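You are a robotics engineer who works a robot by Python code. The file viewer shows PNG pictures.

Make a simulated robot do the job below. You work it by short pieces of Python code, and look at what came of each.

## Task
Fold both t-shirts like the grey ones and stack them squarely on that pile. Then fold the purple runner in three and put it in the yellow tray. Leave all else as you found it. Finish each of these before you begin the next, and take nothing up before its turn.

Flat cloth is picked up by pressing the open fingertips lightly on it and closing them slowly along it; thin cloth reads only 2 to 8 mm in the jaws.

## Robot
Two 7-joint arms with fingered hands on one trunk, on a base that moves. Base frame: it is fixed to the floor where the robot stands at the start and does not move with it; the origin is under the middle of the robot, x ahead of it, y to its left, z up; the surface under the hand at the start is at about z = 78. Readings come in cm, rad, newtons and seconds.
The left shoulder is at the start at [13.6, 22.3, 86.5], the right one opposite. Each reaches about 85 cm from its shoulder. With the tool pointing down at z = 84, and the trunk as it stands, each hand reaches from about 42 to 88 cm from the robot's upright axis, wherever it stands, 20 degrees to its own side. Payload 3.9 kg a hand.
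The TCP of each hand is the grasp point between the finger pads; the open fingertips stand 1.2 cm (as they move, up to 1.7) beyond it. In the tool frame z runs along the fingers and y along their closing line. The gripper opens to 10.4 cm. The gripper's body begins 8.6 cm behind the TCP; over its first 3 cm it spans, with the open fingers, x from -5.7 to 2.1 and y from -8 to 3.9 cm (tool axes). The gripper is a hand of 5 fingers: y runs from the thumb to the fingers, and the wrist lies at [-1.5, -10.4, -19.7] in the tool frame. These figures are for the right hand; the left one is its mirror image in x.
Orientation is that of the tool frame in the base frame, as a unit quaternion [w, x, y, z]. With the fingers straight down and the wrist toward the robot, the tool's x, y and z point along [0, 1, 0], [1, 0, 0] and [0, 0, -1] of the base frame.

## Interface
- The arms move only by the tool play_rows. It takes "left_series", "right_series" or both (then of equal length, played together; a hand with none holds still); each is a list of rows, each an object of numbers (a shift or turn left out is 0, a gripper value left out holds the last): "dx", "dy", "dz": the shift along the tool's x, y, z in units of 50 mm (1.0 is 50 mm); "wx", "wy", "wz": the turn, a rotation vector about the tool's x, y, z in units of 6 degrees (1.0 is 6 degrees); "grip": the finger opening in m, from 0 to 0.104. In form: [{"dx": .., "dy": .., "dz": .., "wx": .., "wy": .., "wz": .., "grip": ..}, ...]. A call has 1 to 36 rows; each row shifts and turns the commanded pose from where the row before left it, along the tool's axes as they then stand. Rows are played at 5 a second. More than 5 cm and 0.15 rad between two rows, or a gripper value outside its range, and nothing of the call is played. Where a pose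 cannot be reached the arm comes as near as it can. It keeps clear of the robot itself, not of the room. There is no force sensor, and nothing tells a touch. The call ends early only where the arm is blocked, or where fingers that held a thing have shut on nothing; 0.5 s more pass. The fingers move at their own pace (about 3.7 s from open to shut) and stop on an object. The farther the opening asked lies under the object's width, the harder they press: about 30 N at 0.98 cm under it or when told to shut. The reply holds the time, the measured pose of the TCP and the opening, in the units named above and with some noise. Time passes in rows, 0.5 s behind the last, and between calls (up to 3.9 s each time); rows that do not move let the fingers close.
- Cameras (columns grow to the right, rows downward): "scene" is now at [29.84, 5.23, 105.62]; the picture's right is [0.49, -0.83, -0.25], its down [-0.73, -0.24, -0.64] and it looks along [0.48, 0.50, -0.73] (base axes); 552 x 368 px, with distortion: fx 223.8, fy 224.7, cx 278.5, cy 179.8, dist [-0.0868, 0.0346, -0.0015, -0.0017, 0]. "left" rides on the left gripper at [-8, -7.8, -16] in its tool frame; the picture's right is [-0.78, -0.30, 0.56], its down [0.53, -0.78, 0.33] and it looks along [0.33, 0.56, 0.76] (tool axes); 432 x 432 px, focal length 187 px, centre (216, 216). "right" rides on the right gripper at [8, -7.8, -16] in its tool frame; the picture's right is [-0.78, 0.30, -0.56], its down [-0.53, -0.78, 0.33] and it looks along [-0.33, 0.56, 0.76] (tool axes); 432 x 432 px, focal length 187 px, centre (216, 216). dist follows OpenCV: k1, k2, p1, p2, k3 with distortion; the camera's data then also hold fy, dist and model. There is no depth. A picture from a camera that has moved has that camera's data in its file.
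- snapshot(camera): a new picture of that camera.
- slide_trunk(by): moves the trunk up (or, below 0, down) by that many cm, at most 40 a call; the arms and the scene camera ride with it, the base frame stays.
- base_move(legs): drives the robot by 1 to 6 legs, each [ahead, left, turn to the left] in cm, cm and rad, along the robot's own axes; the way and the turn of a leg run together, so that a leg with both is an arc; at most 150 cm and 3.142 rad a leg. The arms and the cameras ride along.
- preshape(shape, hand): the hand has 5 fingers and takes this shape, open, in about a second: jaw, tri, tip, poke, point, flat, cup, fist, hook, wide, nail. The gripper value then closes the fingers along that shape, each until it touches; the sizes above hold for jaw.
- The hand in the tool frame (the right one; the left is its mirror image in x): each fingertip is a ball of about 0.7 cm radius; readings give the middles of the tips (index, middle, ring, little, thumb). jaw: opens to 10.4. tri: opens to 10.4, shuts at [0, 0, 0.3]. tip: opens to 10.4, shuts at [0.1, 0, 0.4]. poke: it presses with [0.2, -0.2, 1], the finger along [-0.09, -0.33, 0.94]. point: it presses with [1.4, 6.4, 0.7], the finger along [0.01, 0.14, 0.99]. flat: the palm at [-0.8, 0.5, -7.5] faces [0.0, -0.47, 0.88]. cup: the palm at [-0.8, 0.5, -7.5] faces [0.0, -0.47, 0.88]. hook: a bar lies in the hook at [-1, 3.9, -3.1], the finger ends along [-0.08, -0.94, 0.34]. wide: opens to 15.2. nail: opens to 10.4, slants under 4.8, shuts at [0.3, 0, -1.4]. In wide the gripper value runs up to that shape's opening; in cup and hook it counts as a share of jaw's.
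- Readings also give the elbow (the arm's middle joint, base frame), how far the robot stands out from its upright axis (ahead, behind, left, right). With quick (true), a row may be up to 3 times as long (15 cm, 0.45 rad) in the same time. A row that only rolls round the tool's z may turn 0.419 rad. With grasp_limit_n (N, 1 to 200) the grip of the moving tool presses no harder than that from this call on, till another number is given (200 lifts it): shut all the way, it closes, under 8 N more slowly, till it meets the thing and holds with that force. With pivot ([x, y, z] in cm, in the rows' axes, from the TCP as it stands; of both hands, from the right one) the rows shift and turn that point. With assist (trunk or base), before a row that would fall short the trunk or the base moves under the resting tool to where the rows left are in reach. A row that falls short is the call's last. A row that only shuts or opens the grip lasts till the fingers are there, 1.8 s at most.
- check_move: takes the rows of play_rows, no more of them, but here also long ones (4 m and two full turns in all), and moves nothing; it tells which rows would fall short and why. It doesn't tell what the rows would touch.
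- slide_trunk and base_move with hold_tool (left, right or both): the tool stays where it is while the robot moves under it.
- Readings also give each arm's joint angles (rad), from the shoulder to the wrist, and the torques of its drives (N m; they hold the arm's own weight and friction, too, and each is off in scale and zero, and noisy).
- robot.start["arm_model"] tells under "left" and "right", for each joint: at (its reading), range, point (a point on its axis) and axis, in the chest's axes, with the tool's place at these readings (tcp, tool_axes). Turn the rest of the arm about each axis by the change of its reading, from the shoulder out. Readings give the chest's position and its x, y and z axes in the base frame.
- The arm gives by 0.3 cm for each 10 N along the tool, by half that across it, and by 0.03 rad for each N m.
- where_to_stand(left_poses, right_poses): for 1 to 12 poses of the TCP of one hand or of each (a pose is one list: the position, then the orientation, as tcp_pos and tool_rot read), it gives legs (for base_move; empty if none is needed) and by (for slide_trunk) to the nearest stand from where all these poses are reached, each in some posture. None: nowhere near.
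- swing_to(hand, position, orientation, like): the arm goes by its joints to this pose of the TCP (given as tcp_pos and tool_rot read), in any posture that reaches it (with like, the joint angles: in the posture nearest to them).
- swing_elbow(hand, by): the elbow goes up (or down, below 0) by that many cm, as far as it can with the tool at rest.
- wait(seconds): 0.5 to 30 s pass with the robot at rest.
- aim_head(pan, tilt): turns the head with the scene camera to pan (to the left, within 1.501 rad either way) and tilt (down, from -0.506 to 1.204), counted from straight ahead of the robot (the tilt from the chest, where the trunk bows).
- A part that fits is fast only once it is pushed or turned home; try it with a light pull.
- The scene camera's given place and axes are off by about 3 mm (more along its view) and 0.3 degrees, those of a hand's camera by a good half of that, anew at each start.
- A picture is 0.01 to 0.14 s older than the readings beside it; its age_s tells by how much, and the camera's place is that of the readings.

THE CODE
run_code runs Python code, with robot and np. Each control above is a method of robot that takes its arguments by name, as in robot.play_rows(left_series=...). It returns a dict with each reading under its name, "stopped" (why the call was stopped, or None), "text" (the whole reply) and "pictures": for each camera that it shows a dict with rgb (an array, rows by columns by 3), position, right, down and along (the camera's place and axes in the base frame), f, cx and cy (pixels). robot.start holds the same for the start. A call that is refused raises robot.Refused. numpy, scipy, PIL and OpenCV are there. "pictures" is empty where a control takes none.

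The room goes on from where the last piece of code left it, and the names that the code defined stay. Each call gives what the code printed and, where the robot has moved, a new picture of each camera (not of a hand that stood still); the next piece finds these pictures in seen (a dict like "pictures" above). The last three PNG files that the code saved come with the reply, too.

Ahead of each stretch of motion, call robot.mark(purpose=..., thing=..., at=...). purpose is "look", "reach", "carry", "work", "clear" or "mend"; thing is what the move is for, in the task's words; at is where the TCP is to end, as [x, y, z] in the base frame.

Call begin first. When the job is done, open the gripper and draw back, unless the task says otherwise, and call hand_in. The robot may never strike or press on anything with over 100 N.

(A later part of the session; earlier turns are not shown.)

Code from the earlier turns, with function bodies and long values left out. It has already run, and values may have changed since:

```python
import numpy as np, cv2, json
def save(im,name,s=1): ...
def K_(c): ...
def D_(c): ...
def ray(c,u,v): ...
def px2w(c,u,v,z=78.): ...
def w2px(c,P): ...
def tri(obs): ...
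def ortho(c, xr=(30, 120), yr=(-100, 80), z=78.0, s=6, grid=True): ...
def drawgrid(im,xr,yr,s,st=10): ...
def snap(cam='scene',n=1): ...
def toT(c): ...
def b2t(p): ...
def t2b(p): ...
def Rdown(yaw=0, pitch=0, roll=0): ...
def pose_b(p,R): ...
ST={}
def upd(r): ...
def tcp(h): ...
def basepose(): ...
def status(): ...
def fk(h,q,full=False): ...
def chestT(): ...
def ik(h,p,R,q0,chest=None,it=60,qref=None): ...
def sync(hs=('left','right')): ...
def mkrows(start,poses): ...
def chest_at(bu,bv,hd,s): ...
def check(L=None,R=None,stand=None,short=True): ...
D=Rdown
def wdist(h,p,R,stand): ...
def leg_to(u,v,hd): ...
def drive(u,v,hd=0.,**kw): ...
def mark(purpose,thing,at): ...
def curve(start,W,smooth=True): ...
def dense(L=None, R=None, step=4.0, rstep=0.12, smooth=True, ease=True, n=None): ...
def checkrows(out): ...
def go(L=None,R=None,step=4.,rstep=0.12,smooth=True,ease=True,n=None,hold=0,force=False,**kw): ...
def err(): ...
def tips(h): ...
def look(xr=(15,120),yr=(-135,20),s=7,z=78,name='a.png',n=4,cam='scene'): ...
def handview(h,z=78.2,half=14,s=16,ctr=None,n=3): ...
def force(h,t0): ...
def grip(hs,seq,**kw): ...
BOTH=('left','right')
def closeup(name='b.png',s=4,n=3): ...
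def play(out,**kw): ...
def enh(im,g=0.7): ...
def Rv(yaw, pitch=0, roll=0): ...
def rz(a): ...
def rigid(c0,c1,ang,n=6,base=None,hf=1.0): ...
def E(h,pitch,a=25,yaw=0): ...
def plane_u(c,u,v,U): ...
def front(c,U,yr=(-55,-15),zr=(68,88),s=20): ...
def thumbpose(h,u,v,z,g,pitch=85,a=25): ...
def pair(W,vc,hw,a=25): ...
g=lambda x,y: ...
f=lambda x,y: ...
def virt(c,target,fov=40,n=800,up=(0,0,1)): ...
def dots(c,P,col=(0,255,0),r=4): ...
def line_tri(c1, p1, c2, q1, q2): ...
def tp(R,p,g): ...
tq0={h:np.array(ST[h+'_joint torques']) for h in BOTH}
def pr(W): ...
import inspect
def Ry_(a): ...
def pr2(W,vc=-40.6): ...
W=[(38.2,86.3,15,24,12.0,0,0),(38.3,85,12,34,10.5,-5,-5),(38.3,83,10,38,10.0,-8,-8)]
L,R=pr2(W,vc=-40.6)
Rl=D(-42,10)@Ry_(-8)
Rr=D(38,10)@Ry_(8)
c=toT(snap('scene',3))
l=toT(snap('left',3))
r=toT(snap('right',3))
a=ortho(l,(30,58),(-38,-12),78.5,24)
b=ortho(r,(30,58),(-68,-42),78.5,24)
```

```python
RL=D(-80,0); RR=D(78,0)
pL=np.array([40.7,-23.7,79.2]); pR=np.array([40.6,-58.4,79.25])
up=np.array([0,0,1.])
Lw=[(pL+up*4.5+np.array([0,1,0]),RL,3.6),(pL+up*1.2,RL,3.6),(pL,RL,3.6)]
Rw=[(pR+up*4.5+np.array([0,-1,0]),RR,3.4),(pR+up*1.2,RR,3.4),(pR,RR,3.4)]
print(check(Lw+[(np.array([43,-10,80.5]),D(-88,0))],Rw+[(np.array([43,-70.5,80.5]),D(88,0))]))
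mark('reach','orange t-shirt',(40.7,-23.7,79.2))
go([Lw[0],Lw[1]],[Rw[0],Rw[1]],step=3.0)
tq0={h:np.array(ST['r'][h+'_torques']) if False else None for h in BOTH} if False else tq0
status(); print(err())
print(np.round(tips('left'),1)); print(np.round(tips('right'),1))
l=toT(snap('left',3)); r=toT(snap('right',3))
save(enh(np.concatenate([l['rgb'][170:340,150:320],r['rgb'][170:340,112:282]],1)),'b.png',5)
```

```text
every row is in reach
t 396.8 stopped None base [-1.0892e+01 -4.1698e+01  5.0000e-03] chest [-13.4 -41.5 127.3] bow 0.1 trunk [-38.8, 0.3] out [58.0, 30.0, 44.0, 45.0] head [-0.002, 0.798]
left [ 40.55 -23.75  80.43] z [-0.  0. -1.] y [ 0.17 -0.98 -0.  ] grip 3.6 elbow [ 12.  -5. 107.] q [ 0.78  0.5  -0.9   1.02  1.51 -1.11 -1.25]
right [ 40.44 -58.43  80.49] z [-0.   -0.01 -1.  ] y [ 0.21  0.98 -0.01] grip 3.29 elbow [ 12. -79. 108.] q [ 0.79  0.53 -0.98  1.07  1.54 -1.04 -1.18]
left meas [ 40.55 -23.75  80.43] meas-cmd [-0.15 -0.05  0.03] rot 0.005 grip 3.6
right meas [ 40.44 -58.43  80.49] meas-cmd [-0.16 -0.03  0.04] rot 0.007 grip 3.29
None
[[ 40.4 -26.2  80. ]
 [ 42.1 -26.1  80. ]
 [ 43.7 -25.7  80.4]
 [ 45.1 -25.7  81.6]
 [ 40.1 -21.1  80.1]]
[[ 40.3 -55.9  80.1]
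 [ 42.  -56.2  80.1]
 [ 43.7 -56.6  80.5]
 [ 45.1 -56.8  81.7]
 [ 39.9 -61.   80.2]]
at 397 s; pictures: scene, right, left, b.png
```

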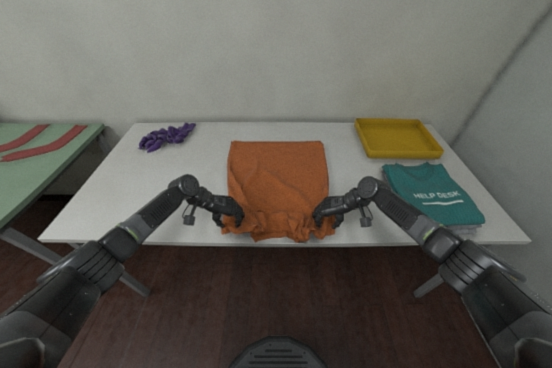

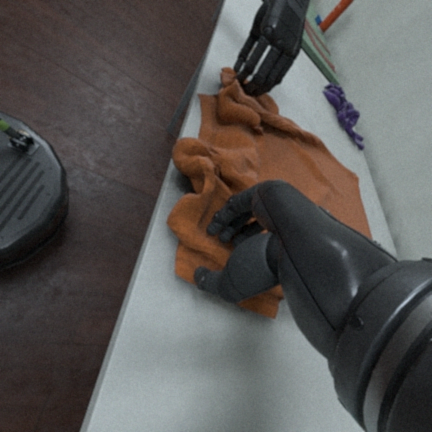

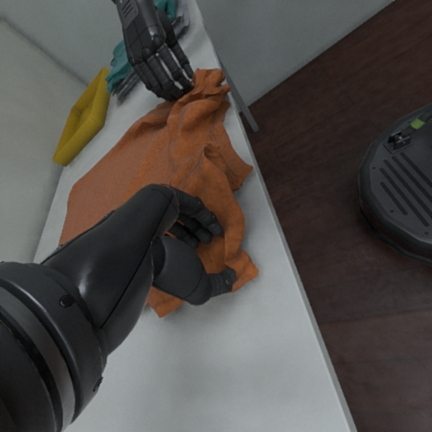

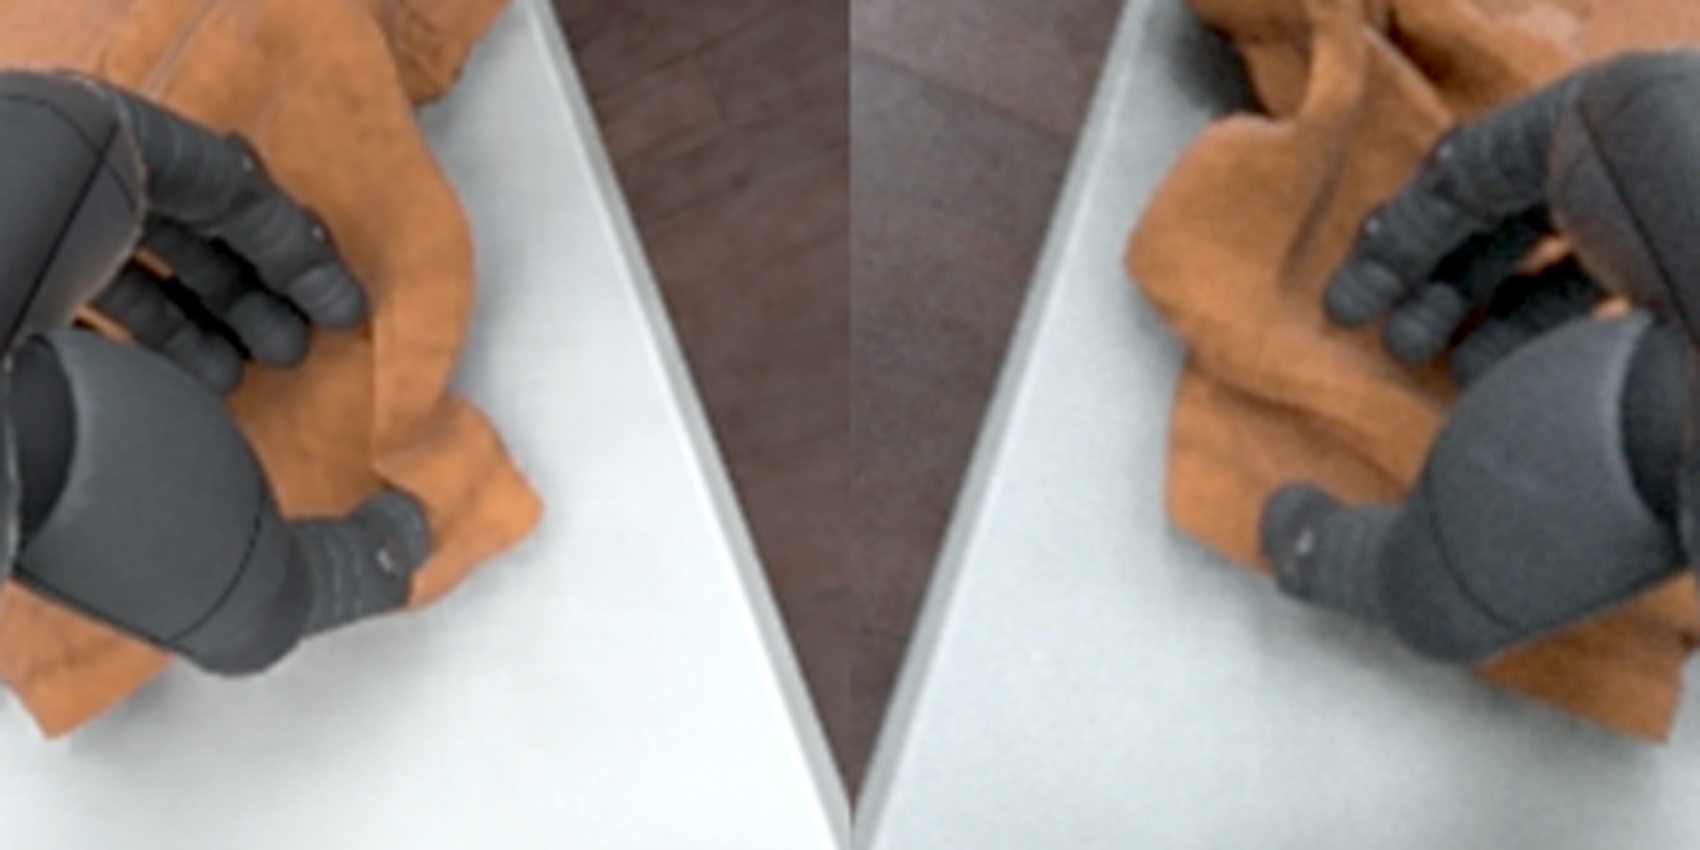

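```python
go([(pL,RL,3.6)],[(pR,RR,3.4)],step=0.7)
grip(BOTH,[2.9,2.4,1.9,1.3,0,0],grasp_limit_n=14)
status()
mark('work','orange t-shirt',(43,-12,80.5))
go([(pL+np.array([0,0.8,1.6]),RL),(np.array([41.2,-17,81.2]),D(-83,0)),(np.array([42.5,-12.5,80.8]),D(-88,0))],
   [(pR+np.array([0,-0.8,1.6]),RR),(np.array([41.2,-64,81.2]),D(82,0)),(np.array([42.5,-68,80.8]),D(88,0))],step=1.8)
status()
c=toT(snap('scene',3)); l=toT(snap('left',3)); r=toT(snap('right',3))
save(enh(c['rgb'][110:280,150:410]),'a.png',5)
save(enh(np.concatenate([l['rgb'],r['rgb']],1)),'b.png',2)
```

```text
t 400.2 stopped None base [-1.0892e+01 -4.1698e+01  5.0000e-03] chest [-13.5 -41.5 127.3] bow 0.1 trunk [-38.8, 0.3] out [58.0, 30.0, 44.0, 45.0] head [-0.002, 0.798]
left [ 40.64 -23.83  79.47] z [ 0.  0. -1.] y [ 0.17 -0.99 -0.  ] grip 1.26 elbow [ 12.  -5. 107.] q [ 0.77  0.48 -0.9   0.98  1.51 -1.1  -1.29]
right [ 40.49 -58.37  79.51] z [-0. -0. -1.] y [ 0.21  0.98 -0.  ] grip 1.23 elbow [ 12. -78. 107.] q [ 0.79  0.51 -0.98  1.02  1.55 -1.03 -1.22]
t 403.0 stopped None base [-1.0892e+01 -4.1698e+01  5.0000e-03] chest [-13.4 -41.5 127.4] bow 0.1 trunk [-38.8, 0.3] out [59.0, 30.0, 45.0, 44.0] head [-0.002, 0.798]
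left [ 42.35 -12.55  80.88] z [-0.  0. -1.] y [ 0.04 -1.   -0.  ] grip 0.73 elbow [ 15.  -5. 111.] q [ 0.93  0.48 -0.85  0.55  1.62 -1.35 -1.76]
right [ 42.38 -67.96  80.85] z [ 0.  0. -1.] y [0.04 1.   0.  ] grip 0.66 elbow [ 14. -78. 110.] q [ 0.91  0.5  -0.9   0.65  1.66 -1.3  -1.69]
at 403 s; pictures: scene, right, left, a.png, b.png
```

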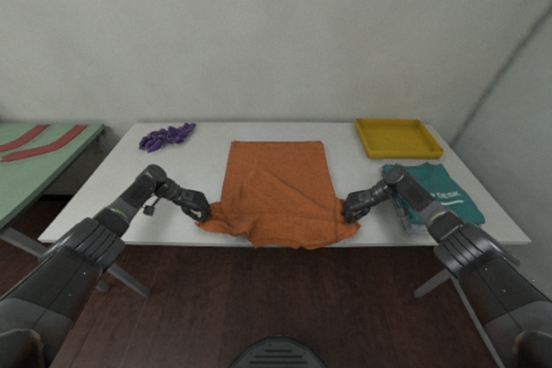

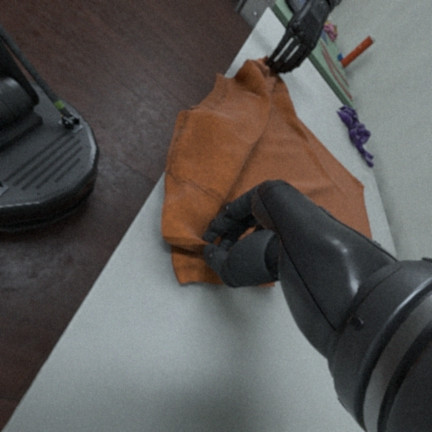

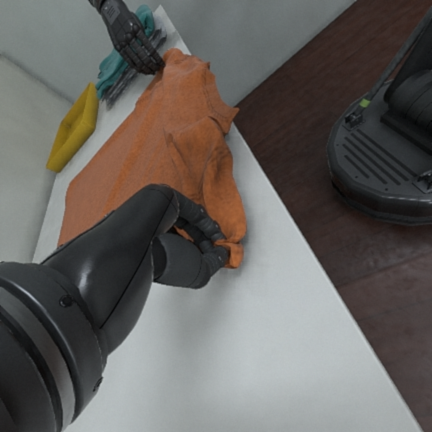

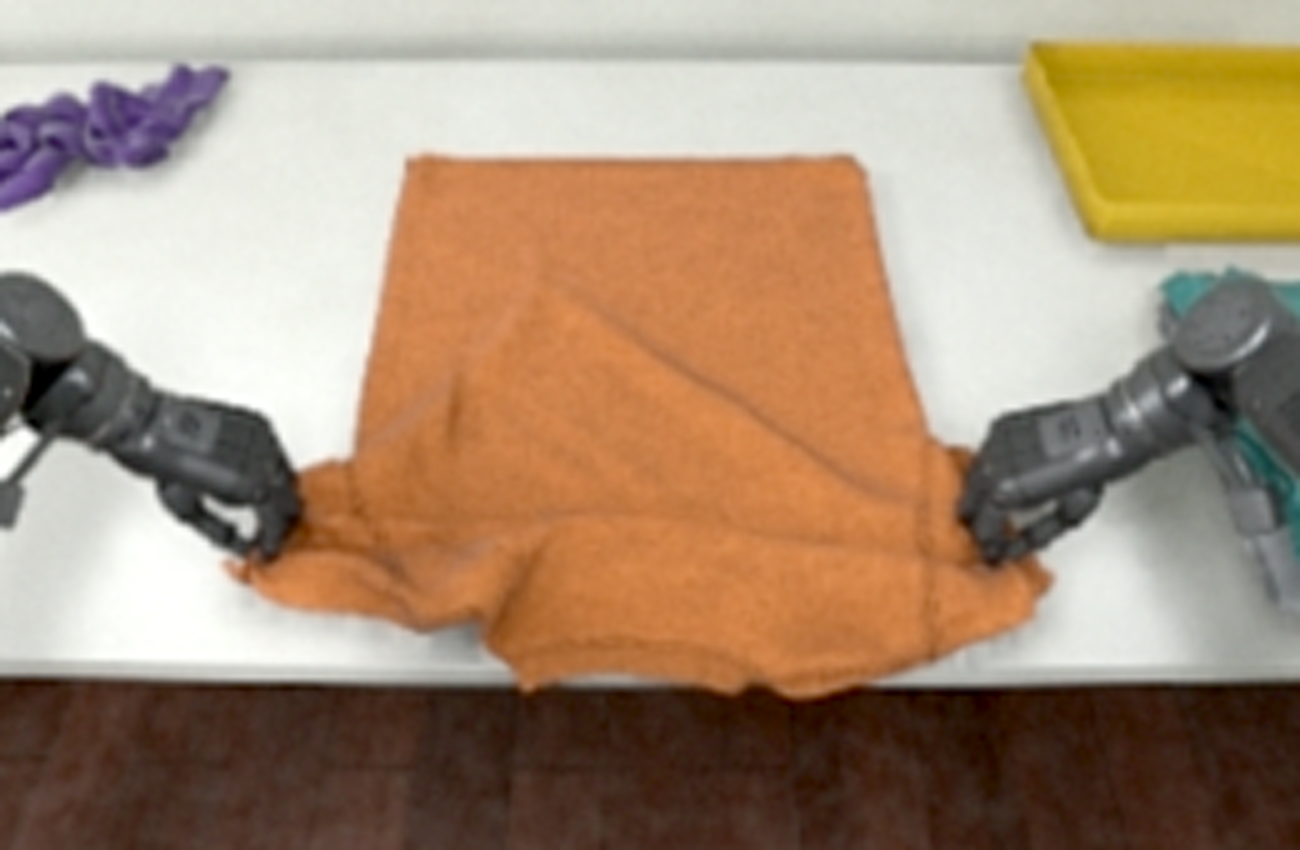

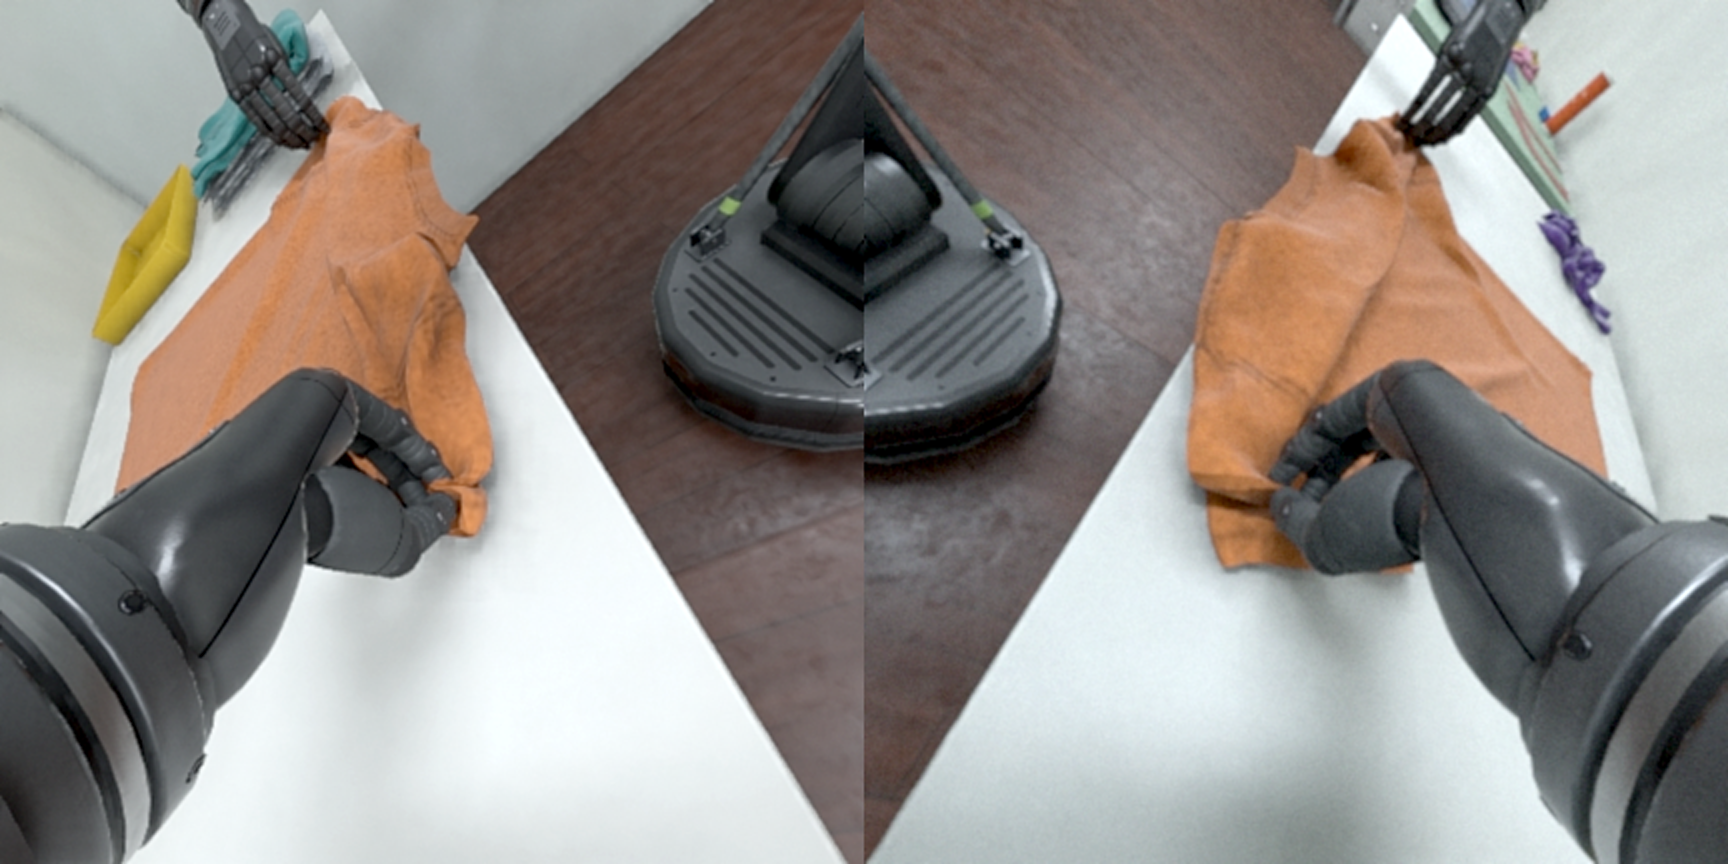

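```python
status()
look((25,100),(-80,0),s=12,z=78.6,name='a.png')
l=toT(snap('left',3)); r=toT(snap('right',3))
a=ortho(l,(26,58),(-42,-6),79,20); b=ortho(r,(26,58),(-76,-40),79,20)
save(enh(np.concatenate([np.array(a),np.array(b)],1)),'b.png')
```

```text
t 403.0 stopped None base [-1.0892e+01 -4.1698e+01  5.0000e-03] chest [-13.4 -41.5 127.4] bow 0.1 trunk [-38.8, 0.3] out [59.0, 30.0, 45.0, 44.0] head [-0.002, 0.798]
left [ 42.35 -12.55  80.88] z [-0.  0. -1.] y [ 0.04 -1.   -0.  ] grip 0.73 elbow [ 15.  -5. 111.] q [ 0.93  0.48 -0.85  0.55  1.62 -1.35 -1.76]
right [ 42.38 -67.96  80.85] z [ 0.  0. -1.] y [0.04 1.   0.  ] grip 0.66 elbow [ 14. -78. 110.] q [ 0.91  0.5  -0.9   0.65  1.66 -1.3  -1.69]
at 403 s; pictures: a.png, b.png
```

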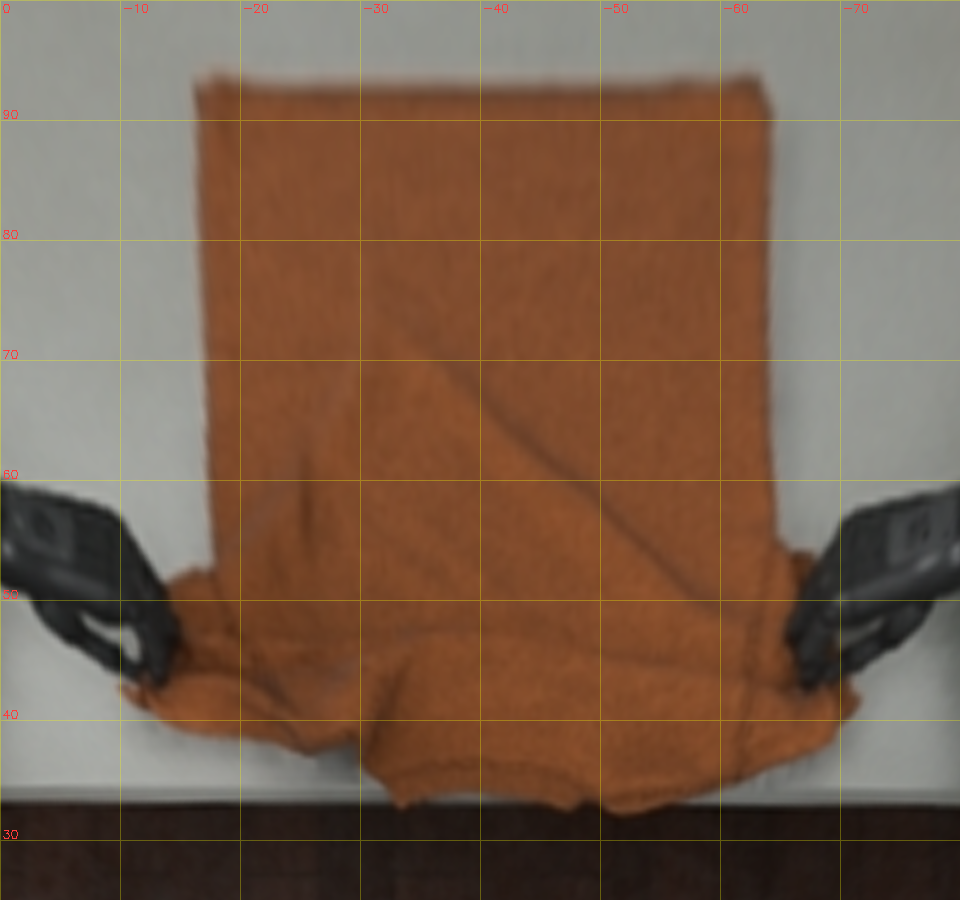

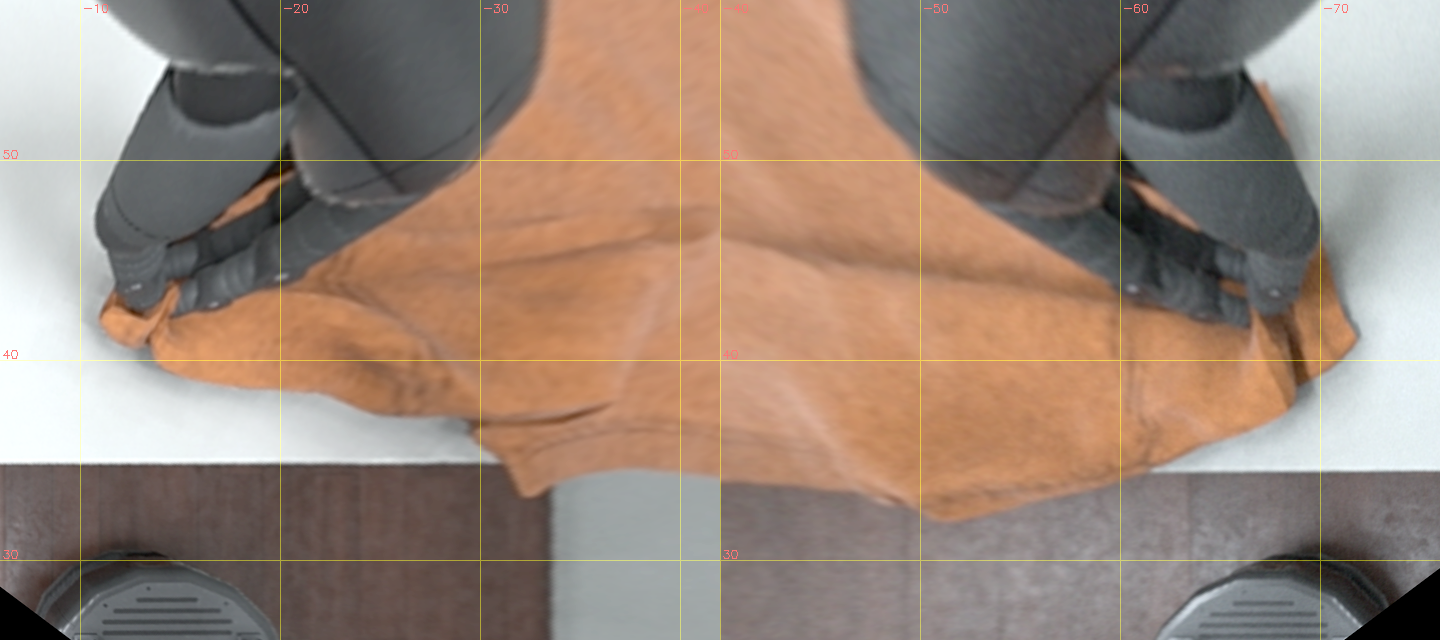

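```python
go([(np.array([41.3,-10.8,81.2]),D(-86,0)),(np.array([40.3,-9.3,81.2]),D(-85,0))],
   [(np.array([42.0,-68.1,81.0]),D(88,0)),(np.array([41.5,-68.2,81.0]),D(88,0))],step=1.0)
status()
look((25,100),(-80,0),s=12,z=78.6,name='a.png')
l=toT(snap('left',3)); r=toT(snap('right',3))
save(enh(np.concatenate([l['rgb'],r['rgb']],1)),'b.png',2)
```

```text
t 404.9 stopped None base [-1.0892e+01 -4.1698e+01  5.0000e-03] chest [-13.4 -41.4 127.4] bow 0.1 trunk [-38.8, 0.3] out [58.0, 30.0, 48.0, 46.0] head [-0.002, 0.798]
left [40.15 -9.35 81.23] z [-0. -0. -1.] y [ 0.09 -1.    0.  ] grip 0.66 elbow [ 12.  -1. 110.] q [ 0.83  0.61 -0.81  0.73  1.65 -1.33 -1.69]
right [ 41.42 -68.19  81.05] z [ 0.  0. -1.] y [0.04 1.   0.  ] grip 0.66 elbow [ 13. -79. 110.] q [ 0.87  0.54 -0.9   0.74  1.66 -1.29 -1.65]
at 406 s; pictures: scene, right, left, a.png, b.png
```

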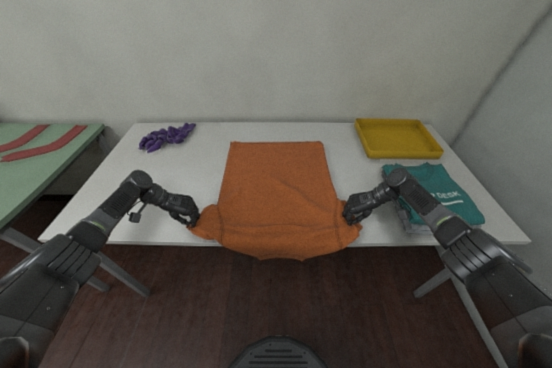

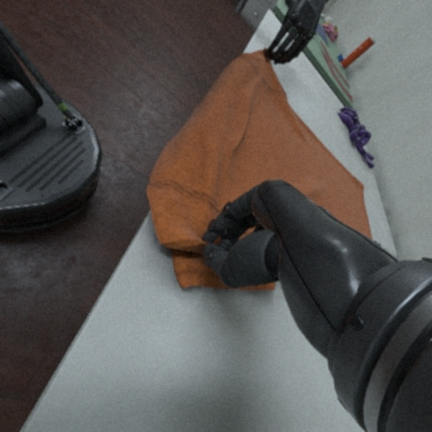

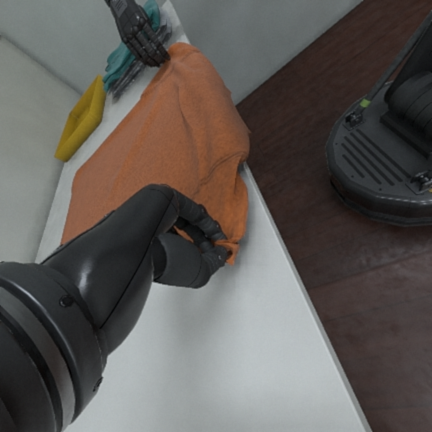

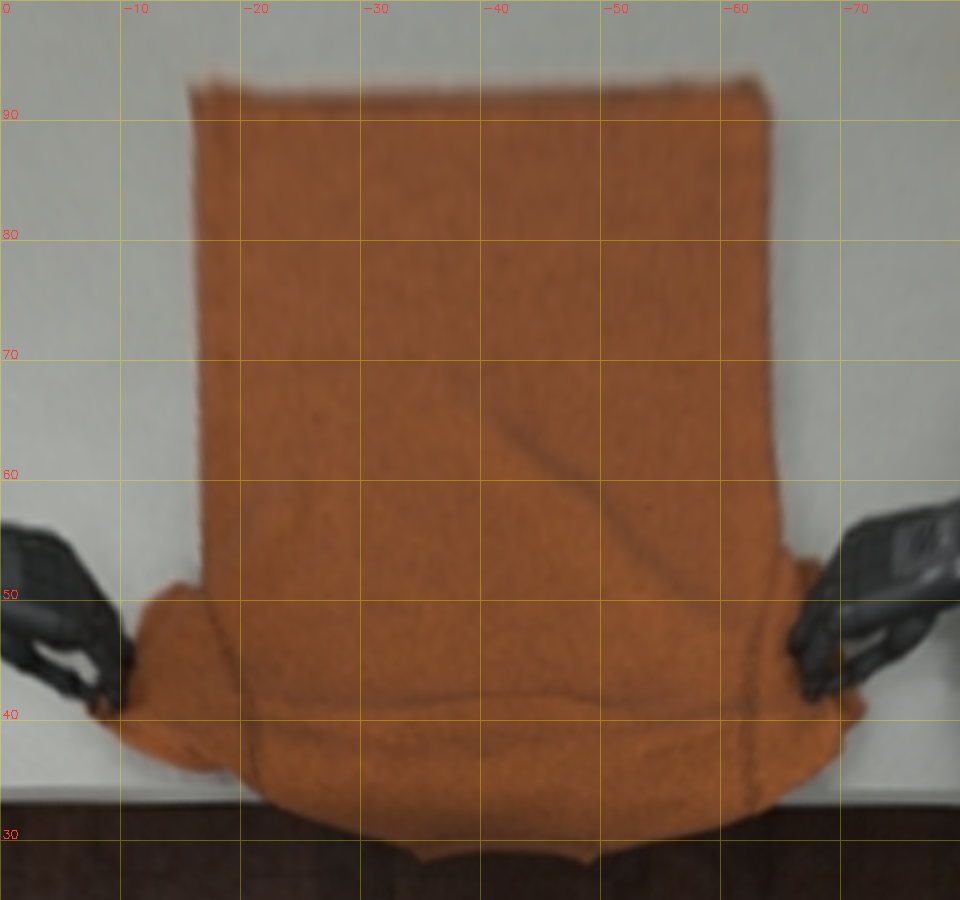

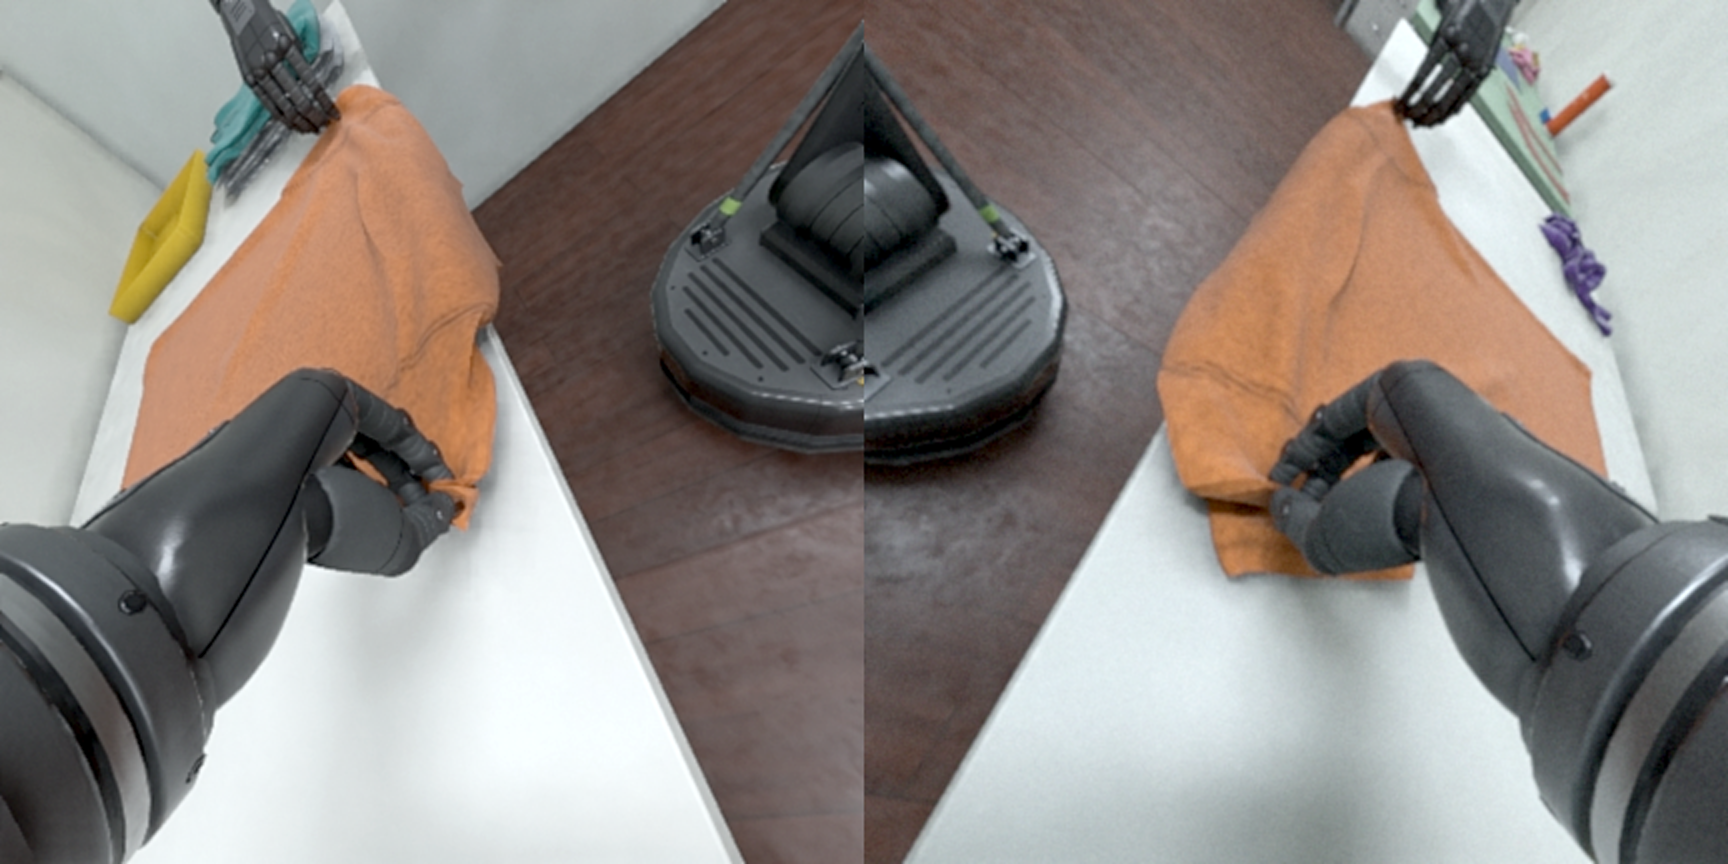

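```python
def Pw(u,v,z,R,g=None):
    return (np.array([u,v,z],float),R) if g is None else (np.array([u,v,z],float),R,g)
VC=-40.3
for far_u,roll,toe in [(87,12,80),(85,10,80)]:
  Rf=lambda p: D(toe,p)@Ry_(roll)
  print(np.round(Rf(0),2).T)
  Lw=[Pw(41,-8.2,80.5,D(-88,0)),Pw(41,-26,92,D(-88,-15)),Pw(41,-44,81,D(-88,-35))]
  Rw=[Pw(far_u,-19.6,79.15,Rf(0)),Pw(far_u,-26,82.5,Rf(15)),Pw(far_u,-31,80,Rf(35))]
  for st in [(15,-33,25,16),(15,-28,30,16),(15,-25,30,20),(16,-22,25,16),(15,-28,40,18)]:
    try:
        print(far_u,st,check(Lw,Rw,stand=(st[0],st[1],np.radians(st[2]),st[3])))
    except Exception as e: print(st,e)
```

```text
[[-0.96  0.17  0.21]
 [ 0.17  0.98  0.  ]
 [-0.2   0.04 -0.98]]
87 (15, -33, 25, 16) left hand would fall short: row 3 (row 3: joint 2 at its end (1 is at the shoulder); short by 5.3 cm and 0.087 rad; no clear posture reaches the last pose from here; it does with the base -7.1 cm ahead and -7.1 to the left; it doe
87 (15, -28, 30, 16) left hand would fall short: row 3 (row 3: the arm would meet the robot's body; short by 11.6 cm and 0.192 rad; no clear posture reaches the last pose from here; it does with the base -14.1 cm ahead and -14.1 to the left; with assi
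87 (15, -25, 30, 20) left hand would fall short: row 3 (row 3: joint 2 at its end (1 is at the shoulder); short by 12.8 cm and 0.209 rad; no clear posture reaches the last pose from here; it does with the base -14.1 cm ahead and -14.1 to the left; wit
87 (16, -22, 25, 16) left hand would fall short: row 3 (row 3: the arm would meet the robot's body; short by 14.8 cm and 0.244 rad; no clear posture reaches the last pose from here; it does with the base -14.1 cm ahead and -14.1 to the left; with assi
87 (15, -28, 40, 18) left hand would fall short: row 3 (row 3: joint 2 at its end (1 is at the shoulder); short by 14.8 cm and 0.244 rad; no clear posture reaches the last pose from here; it does with the base -14.1 cm ahead and -14.1 to the left; wit
[[-0.97  0.17  0.17]
 [ 0.17  0.98  0.  ]
 [-0.17  0.03 -0.98]]
85 (15, -33, 25, 16) left hand would fall short: row 3 (row 3: joint 2 at its end (1 is at the shoulder); short by 5.3 cm and 0.087 rad; no clear posture reaches the last pose from here; it does with the base -7.1 cm ahead and -7.1 to the left; it doe
85 (15, -28, 30, 16) left hand would fall short: row 3 (row 3: the arm would meet the robot's body; short by 11.6 cm and 0.192 rad; no clear posture reaches the last pose from here; it does with the base -14.1 cm ahead and -14.1 to the left; with assi
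85 (15, -25, 30, 20) left hand would fall short: row 3 (row 3: joint 2 at its end (1 is at the shoulder); short by 12.8 cm and 0.209 rad; no clear posture reaches the last pose from here; it does with the base -14.1 cm ahead and -14.1 to the left; wit
85 (16, -22, 25, 16) left hand would fall short: row 3 (row 3: the arm would meet the robot's body; short by 14.8 cm and 0.244 rad; no clear posture reaches the last pose from here; it does with the base -14.1 cm ahead and -14.1 to the left; with assi
85 (15, -28, 40, 18) left hand would fall short: row 3 (row 3: joint 2 at its end (1 is at the shoulder); short by 14.8 cm and 0.244 rad; no clear posture reaches the last pose from here; it does with the base -14.1 cm ahead and -14.1 to the left; wit
at 406 s; pictures: scene
```

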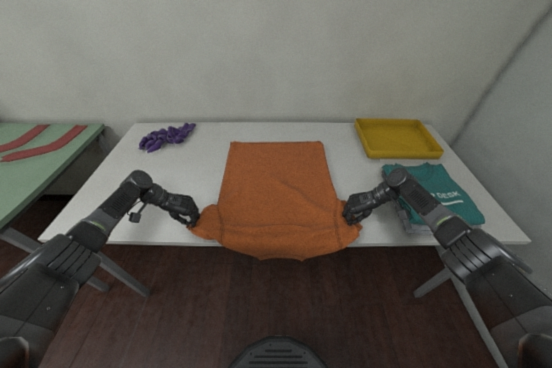

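```python
far_u,roll,toe=86,-12,80
Rf=lambda p: D(toe,p)@Ry_(roll)
for pn in (-25,):
  Lw=[Pw(41,-8.2,80.5,D(-88,0)),Pw(41,-26,92,D(-88,-10)),Pw(41,-44,81,D(-88,pn))]
  Rw=[Pw(far_u,-19.6,79.15,Rf(0)),Pw(far_u,-26,82.5,Rf(15)),Pw(far_u,-31,80,Rf(35))]
  for st in [(15,-40,25,16),(15,-40,35,16),(12,-38,25,16),(12,-38,35,14),(15,-43,20,14),(13,-40,15,10),(10,-36,30,12),(15,-40,30,20)]:
        s_=check(Lw,Rw,stand=(st[0],st[1],np.radians(st[2]),st[3]))
        print(pn,st,s_[:150])
```

```text
-25 (15, -40, 25, 16) every row is in reach
-25 (15, -40, 35, 16) every row is in reach
-25 (12, -38, 25, 16) every row is in reach
-25 (12, -38, 35, 14) left hand would fall short: row 3 (row 3: the arm would meet the robot's body; short by 3.2 cm and 0.035 rad; no clear posture reaches the last pose f
-25 (15, -43, 20, 14) every row is in reach
-25 (13, -40, 15, 10) every row is in reach
-25 (10, -36, 30, 12) left hand would fall short: row 3 (row 3: the arm would meet the robot's body; short by 4.1 cm and 0.052 rad; no clear posture reaches the last pose f
-25 (15, -40, 30, 20) every row is in reach
at 406 s; pictures: scene
```

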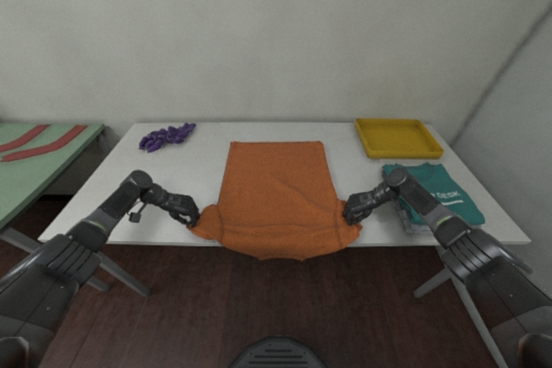

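```python
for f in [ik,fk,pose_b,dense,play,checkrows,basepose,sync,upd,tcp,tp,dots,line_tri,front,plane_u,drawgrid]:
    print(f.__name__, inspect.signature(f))
for st in [(14,-40.3,0,10),(16,-40.3,0,12),(16,-40.3,0,16),(16,-40.3,10,16),(15,-40.3,15,16),(14,-40.3,20,18)]:
        s_=check(Lw,Rw,stand=(st[0],st[1],np.radians(st[2]),st[3]))
        print(st,s_[:170])
import dis
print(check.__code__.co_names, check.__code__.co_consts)
```

```text
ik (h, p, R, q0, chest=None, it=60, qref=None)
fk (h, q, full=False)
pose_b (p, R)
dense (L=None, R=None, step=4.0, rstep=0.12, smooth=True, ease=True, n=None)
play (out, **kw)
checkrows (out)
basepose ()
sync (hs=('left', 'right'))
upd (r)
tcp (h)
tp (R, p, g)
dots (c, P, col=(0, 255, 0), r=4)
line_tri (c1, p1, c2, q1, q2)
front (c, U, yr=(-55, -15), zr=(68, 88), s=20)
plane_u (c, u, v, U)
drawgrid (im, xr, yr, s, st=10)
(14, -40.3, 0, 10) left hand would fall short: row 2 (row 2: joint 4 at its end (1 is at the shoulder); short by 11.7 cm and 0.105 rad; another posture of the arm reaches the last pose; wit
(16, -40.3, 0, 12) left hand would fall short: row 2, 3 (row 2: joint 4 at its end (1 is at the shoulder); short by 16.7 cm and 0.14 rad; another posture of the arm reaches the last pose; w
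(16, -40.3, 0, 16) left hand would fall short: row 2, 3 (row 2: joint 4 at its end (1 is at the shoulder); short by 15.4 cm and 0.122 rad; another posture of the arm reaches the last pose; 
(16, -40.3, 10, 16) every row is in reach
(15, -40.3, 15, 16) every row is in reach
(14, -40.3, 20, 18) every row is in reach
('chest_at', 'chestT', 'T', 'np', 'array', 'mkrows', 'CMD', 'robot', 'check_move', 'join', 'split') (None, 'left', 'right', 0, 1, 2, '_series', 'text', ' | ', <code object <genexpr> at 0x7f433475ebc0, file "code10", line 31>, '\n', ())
at 406 s; pictures: scene
```

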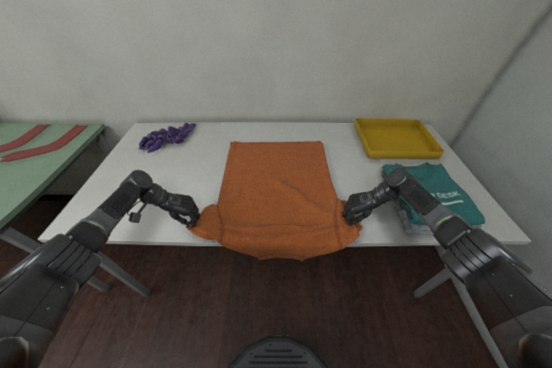

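```python
go([Pw(40.6,-8.4,80.8,D(-86,0)),Pw(41.2,-8.0,80.3,D(-87,0))],
   [Pw(39.8,-67.2,80.4,D(88,0)),Pw(40.3,-66.8,79.45,D(88,0))],step=0.9)
mark('clear','orange t-shirt',(44,-62,112))
# open while resting on the cuff: the thumb smooths the pleat outward
Rr=D(88,0)
go(None,[Pw(40.3,-66.8-0.28*i,79.45,Rr,0.7+0.56*i) for i in range(1,7)],n=6,ease=False,smooth=False)
go(None,[Pw(40.3,-68.6,83,Rr,4.0),Pw(42,-66,97,D(75,0),3.8),Pw(44,-62,112,D(58,0)@Ry_(-12),3.6)],step=4.5)
status()
look((25,100),(-80,0),s=12,z=78.6,name='a.png')
```

```text
t 412.4 stopped None base [-1.0892e+01 -4.1698e+01  5.0000e-03] chest [-13.4 -41.4 127.3] bow 0.1 trunk [-38.8, 0.3] out [61.0, 30.0, 50.0, 53.0] head [-0.002, 0.798]
left [41.06 -8.07 80.34] z [-0. -0. -1.] y [ 0.05 -1.    0.  ] grip 0.59 elbow [ 14.  -4. 111.] q [ 0.92  0.52 -0.82  0.48  1.64 -1.38 -1.86]
right [ 43.8  -61.94 112.12] z [ 0.18 -0.11 -0.98] y [ 0.53  0.85 -0.  ] grip 3.67 elbow [ 13. -86. 120.] q [ 1.2   0.79 -0.88  1.64  1.34 -1.32 -0.37]
at 412 s; pictures: scene, right, left, a.png
```

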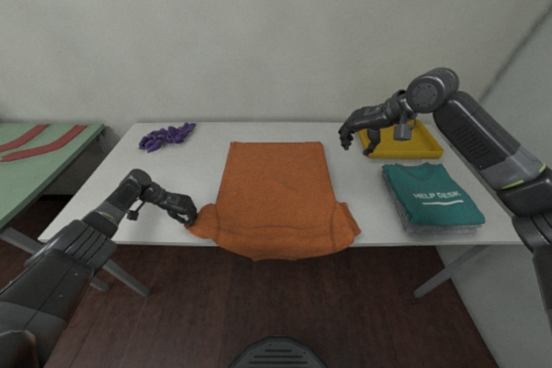

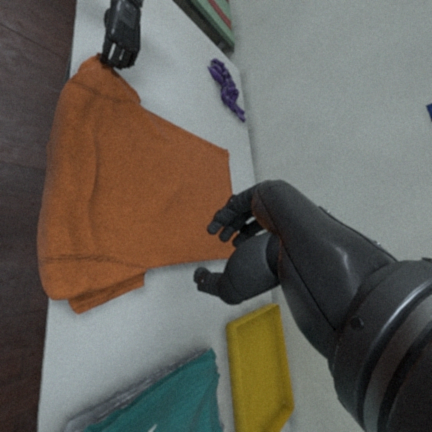

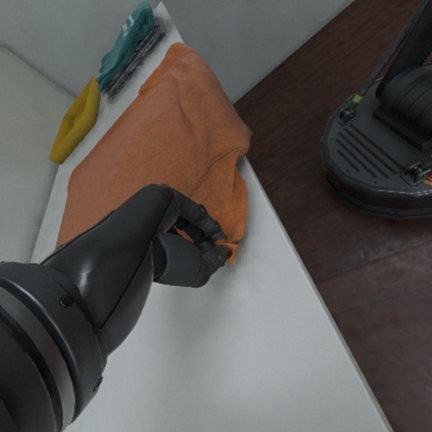

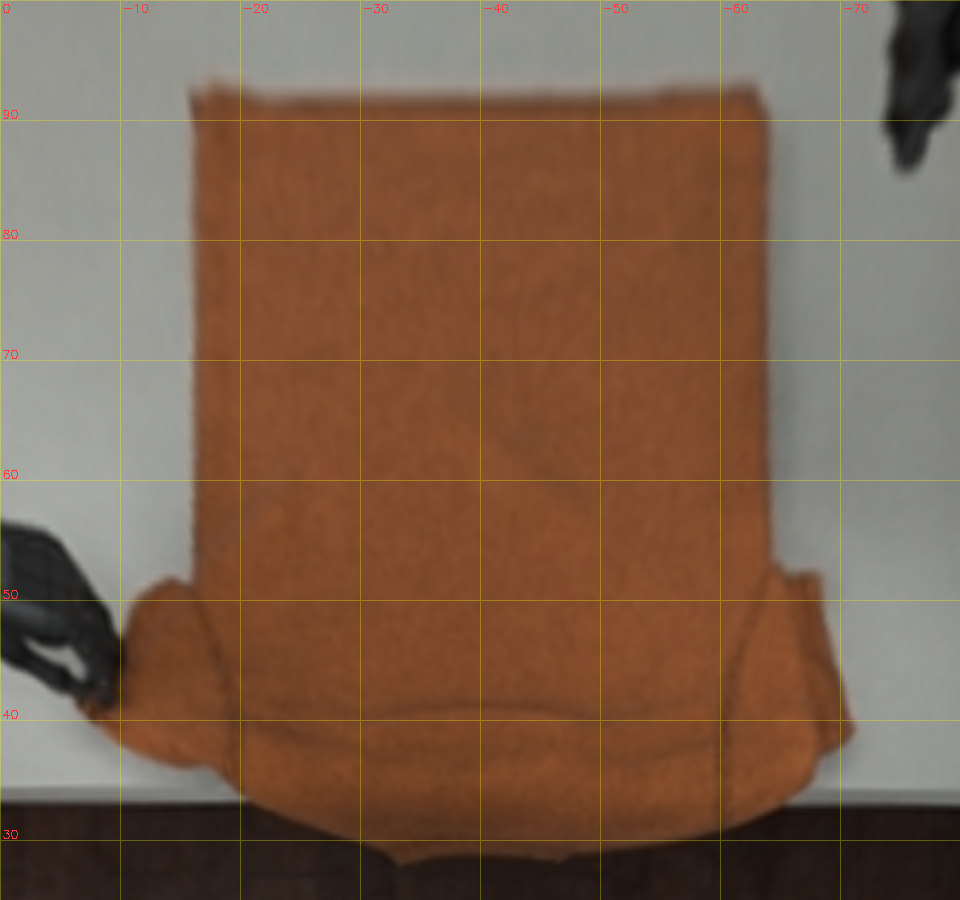

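```python
VC=-40.1
mark('reach','orange t-shirt',(86,-19.5,79.2))
drive(14,-40.3,np.radians(22),hold_tool='left')
status()
r_=robot.slide_trunk(by=-20,hold_tool='left'); upd(r_); print(r_['stopped'])
sync(('right',))
status(); err()
```

```text
t 418.0 stopped None base [ 14.384 -40.075   0.38 ] chest [ 11.7 -41.1 127.4] bow 0.1 trunk [-38.8, 0.3] out [61.0, 30.0, 52.0, 52.0] head [-0.002, 0.798]
left [41.26 -8.15 80.35] z [-0.  0. -1.] y [ 0.05 -1.   -0.  ] grip 0.59 elbow [ 13.   6. 107.] q [ 0.59  0.76 -0.95  1.48  1.58 -1.27 -1.5 ]
right [ 72.56 -39.32 112.06] z [ 0.21 -0.04 -0.98] y [ 0.18  0.98 -0.  ] grip 3.67 elbow [ 53. -73. 120.] q [ 1.2   0.79 -0.88  1.64  1.34 -1.32 -0.38]
None
t 421.5 stopped None base [ 14.375 -40.07    0.38 ] chest [ 15.7 -39.6 107. ] bow 8.6 trunk [-18.8, 20.3] out [61.0, 42.0, 57.0, 52.0] head [-0.002, 0.798]
left [41.27 -8.18 80.41] z [ 0.  0. -1.] y [ 0.05 -1.    0.  ] grip 0.59 elbow [14. 12. 93.] q [ 0.9   0.98 -0.74  2.    1.79 -1.51 -1.05]
right [ 72.6  -39.35  92.13] z [ 0.21 -0.04 -0.98] y [0.18 0.98 0.  ] grip 3.67 elbow [ 56. -72.  95.] q [ 1.18  0.78 -0.63  1.82  1.26 -1.48 -0.32]
left meas [41.27 -8.18 80.41] meas-cmd [ 0.01 -0.03  0.06] rot 0.003 grip 0.59
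right meas [ 72.6  -39.35  92.13] meas-cmd [0. 0. 0.] rot 0.0 grip 3.67
at 422 s; pictures: scene, right
```

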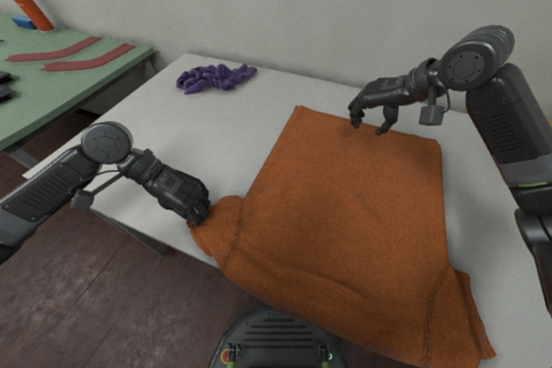

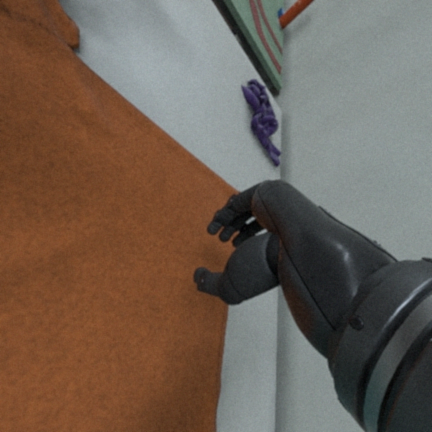

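```python
look((25,100),(-80,0),s=12,z=78.4,name='a.png')
far_u=86.5
Rf=lambda p: D(84,p)@Ry_(-11)
Rw=[Pw(82,-25,86,Rf(0),3.4),Pw(far_u,-19.4,81,Rf(0),3.4),Pw(far_u,-19.4,79.15,Rf(0),3.4),Pw(far_u,-26,82.5,Rf(15)),Pw(far_u,-31,80,Rf(35))]
Lw=[Pw(41.2,-8.1,80.35,D(-87,0))]*3+[Pw(41,-26,92,D(-88,-10)),Pw(41,-44,81,D(-88,-25))]
print(check(Lw,Rw))
```

```text
every row is in reach
at 422 s; pictures: scene, a.png
```

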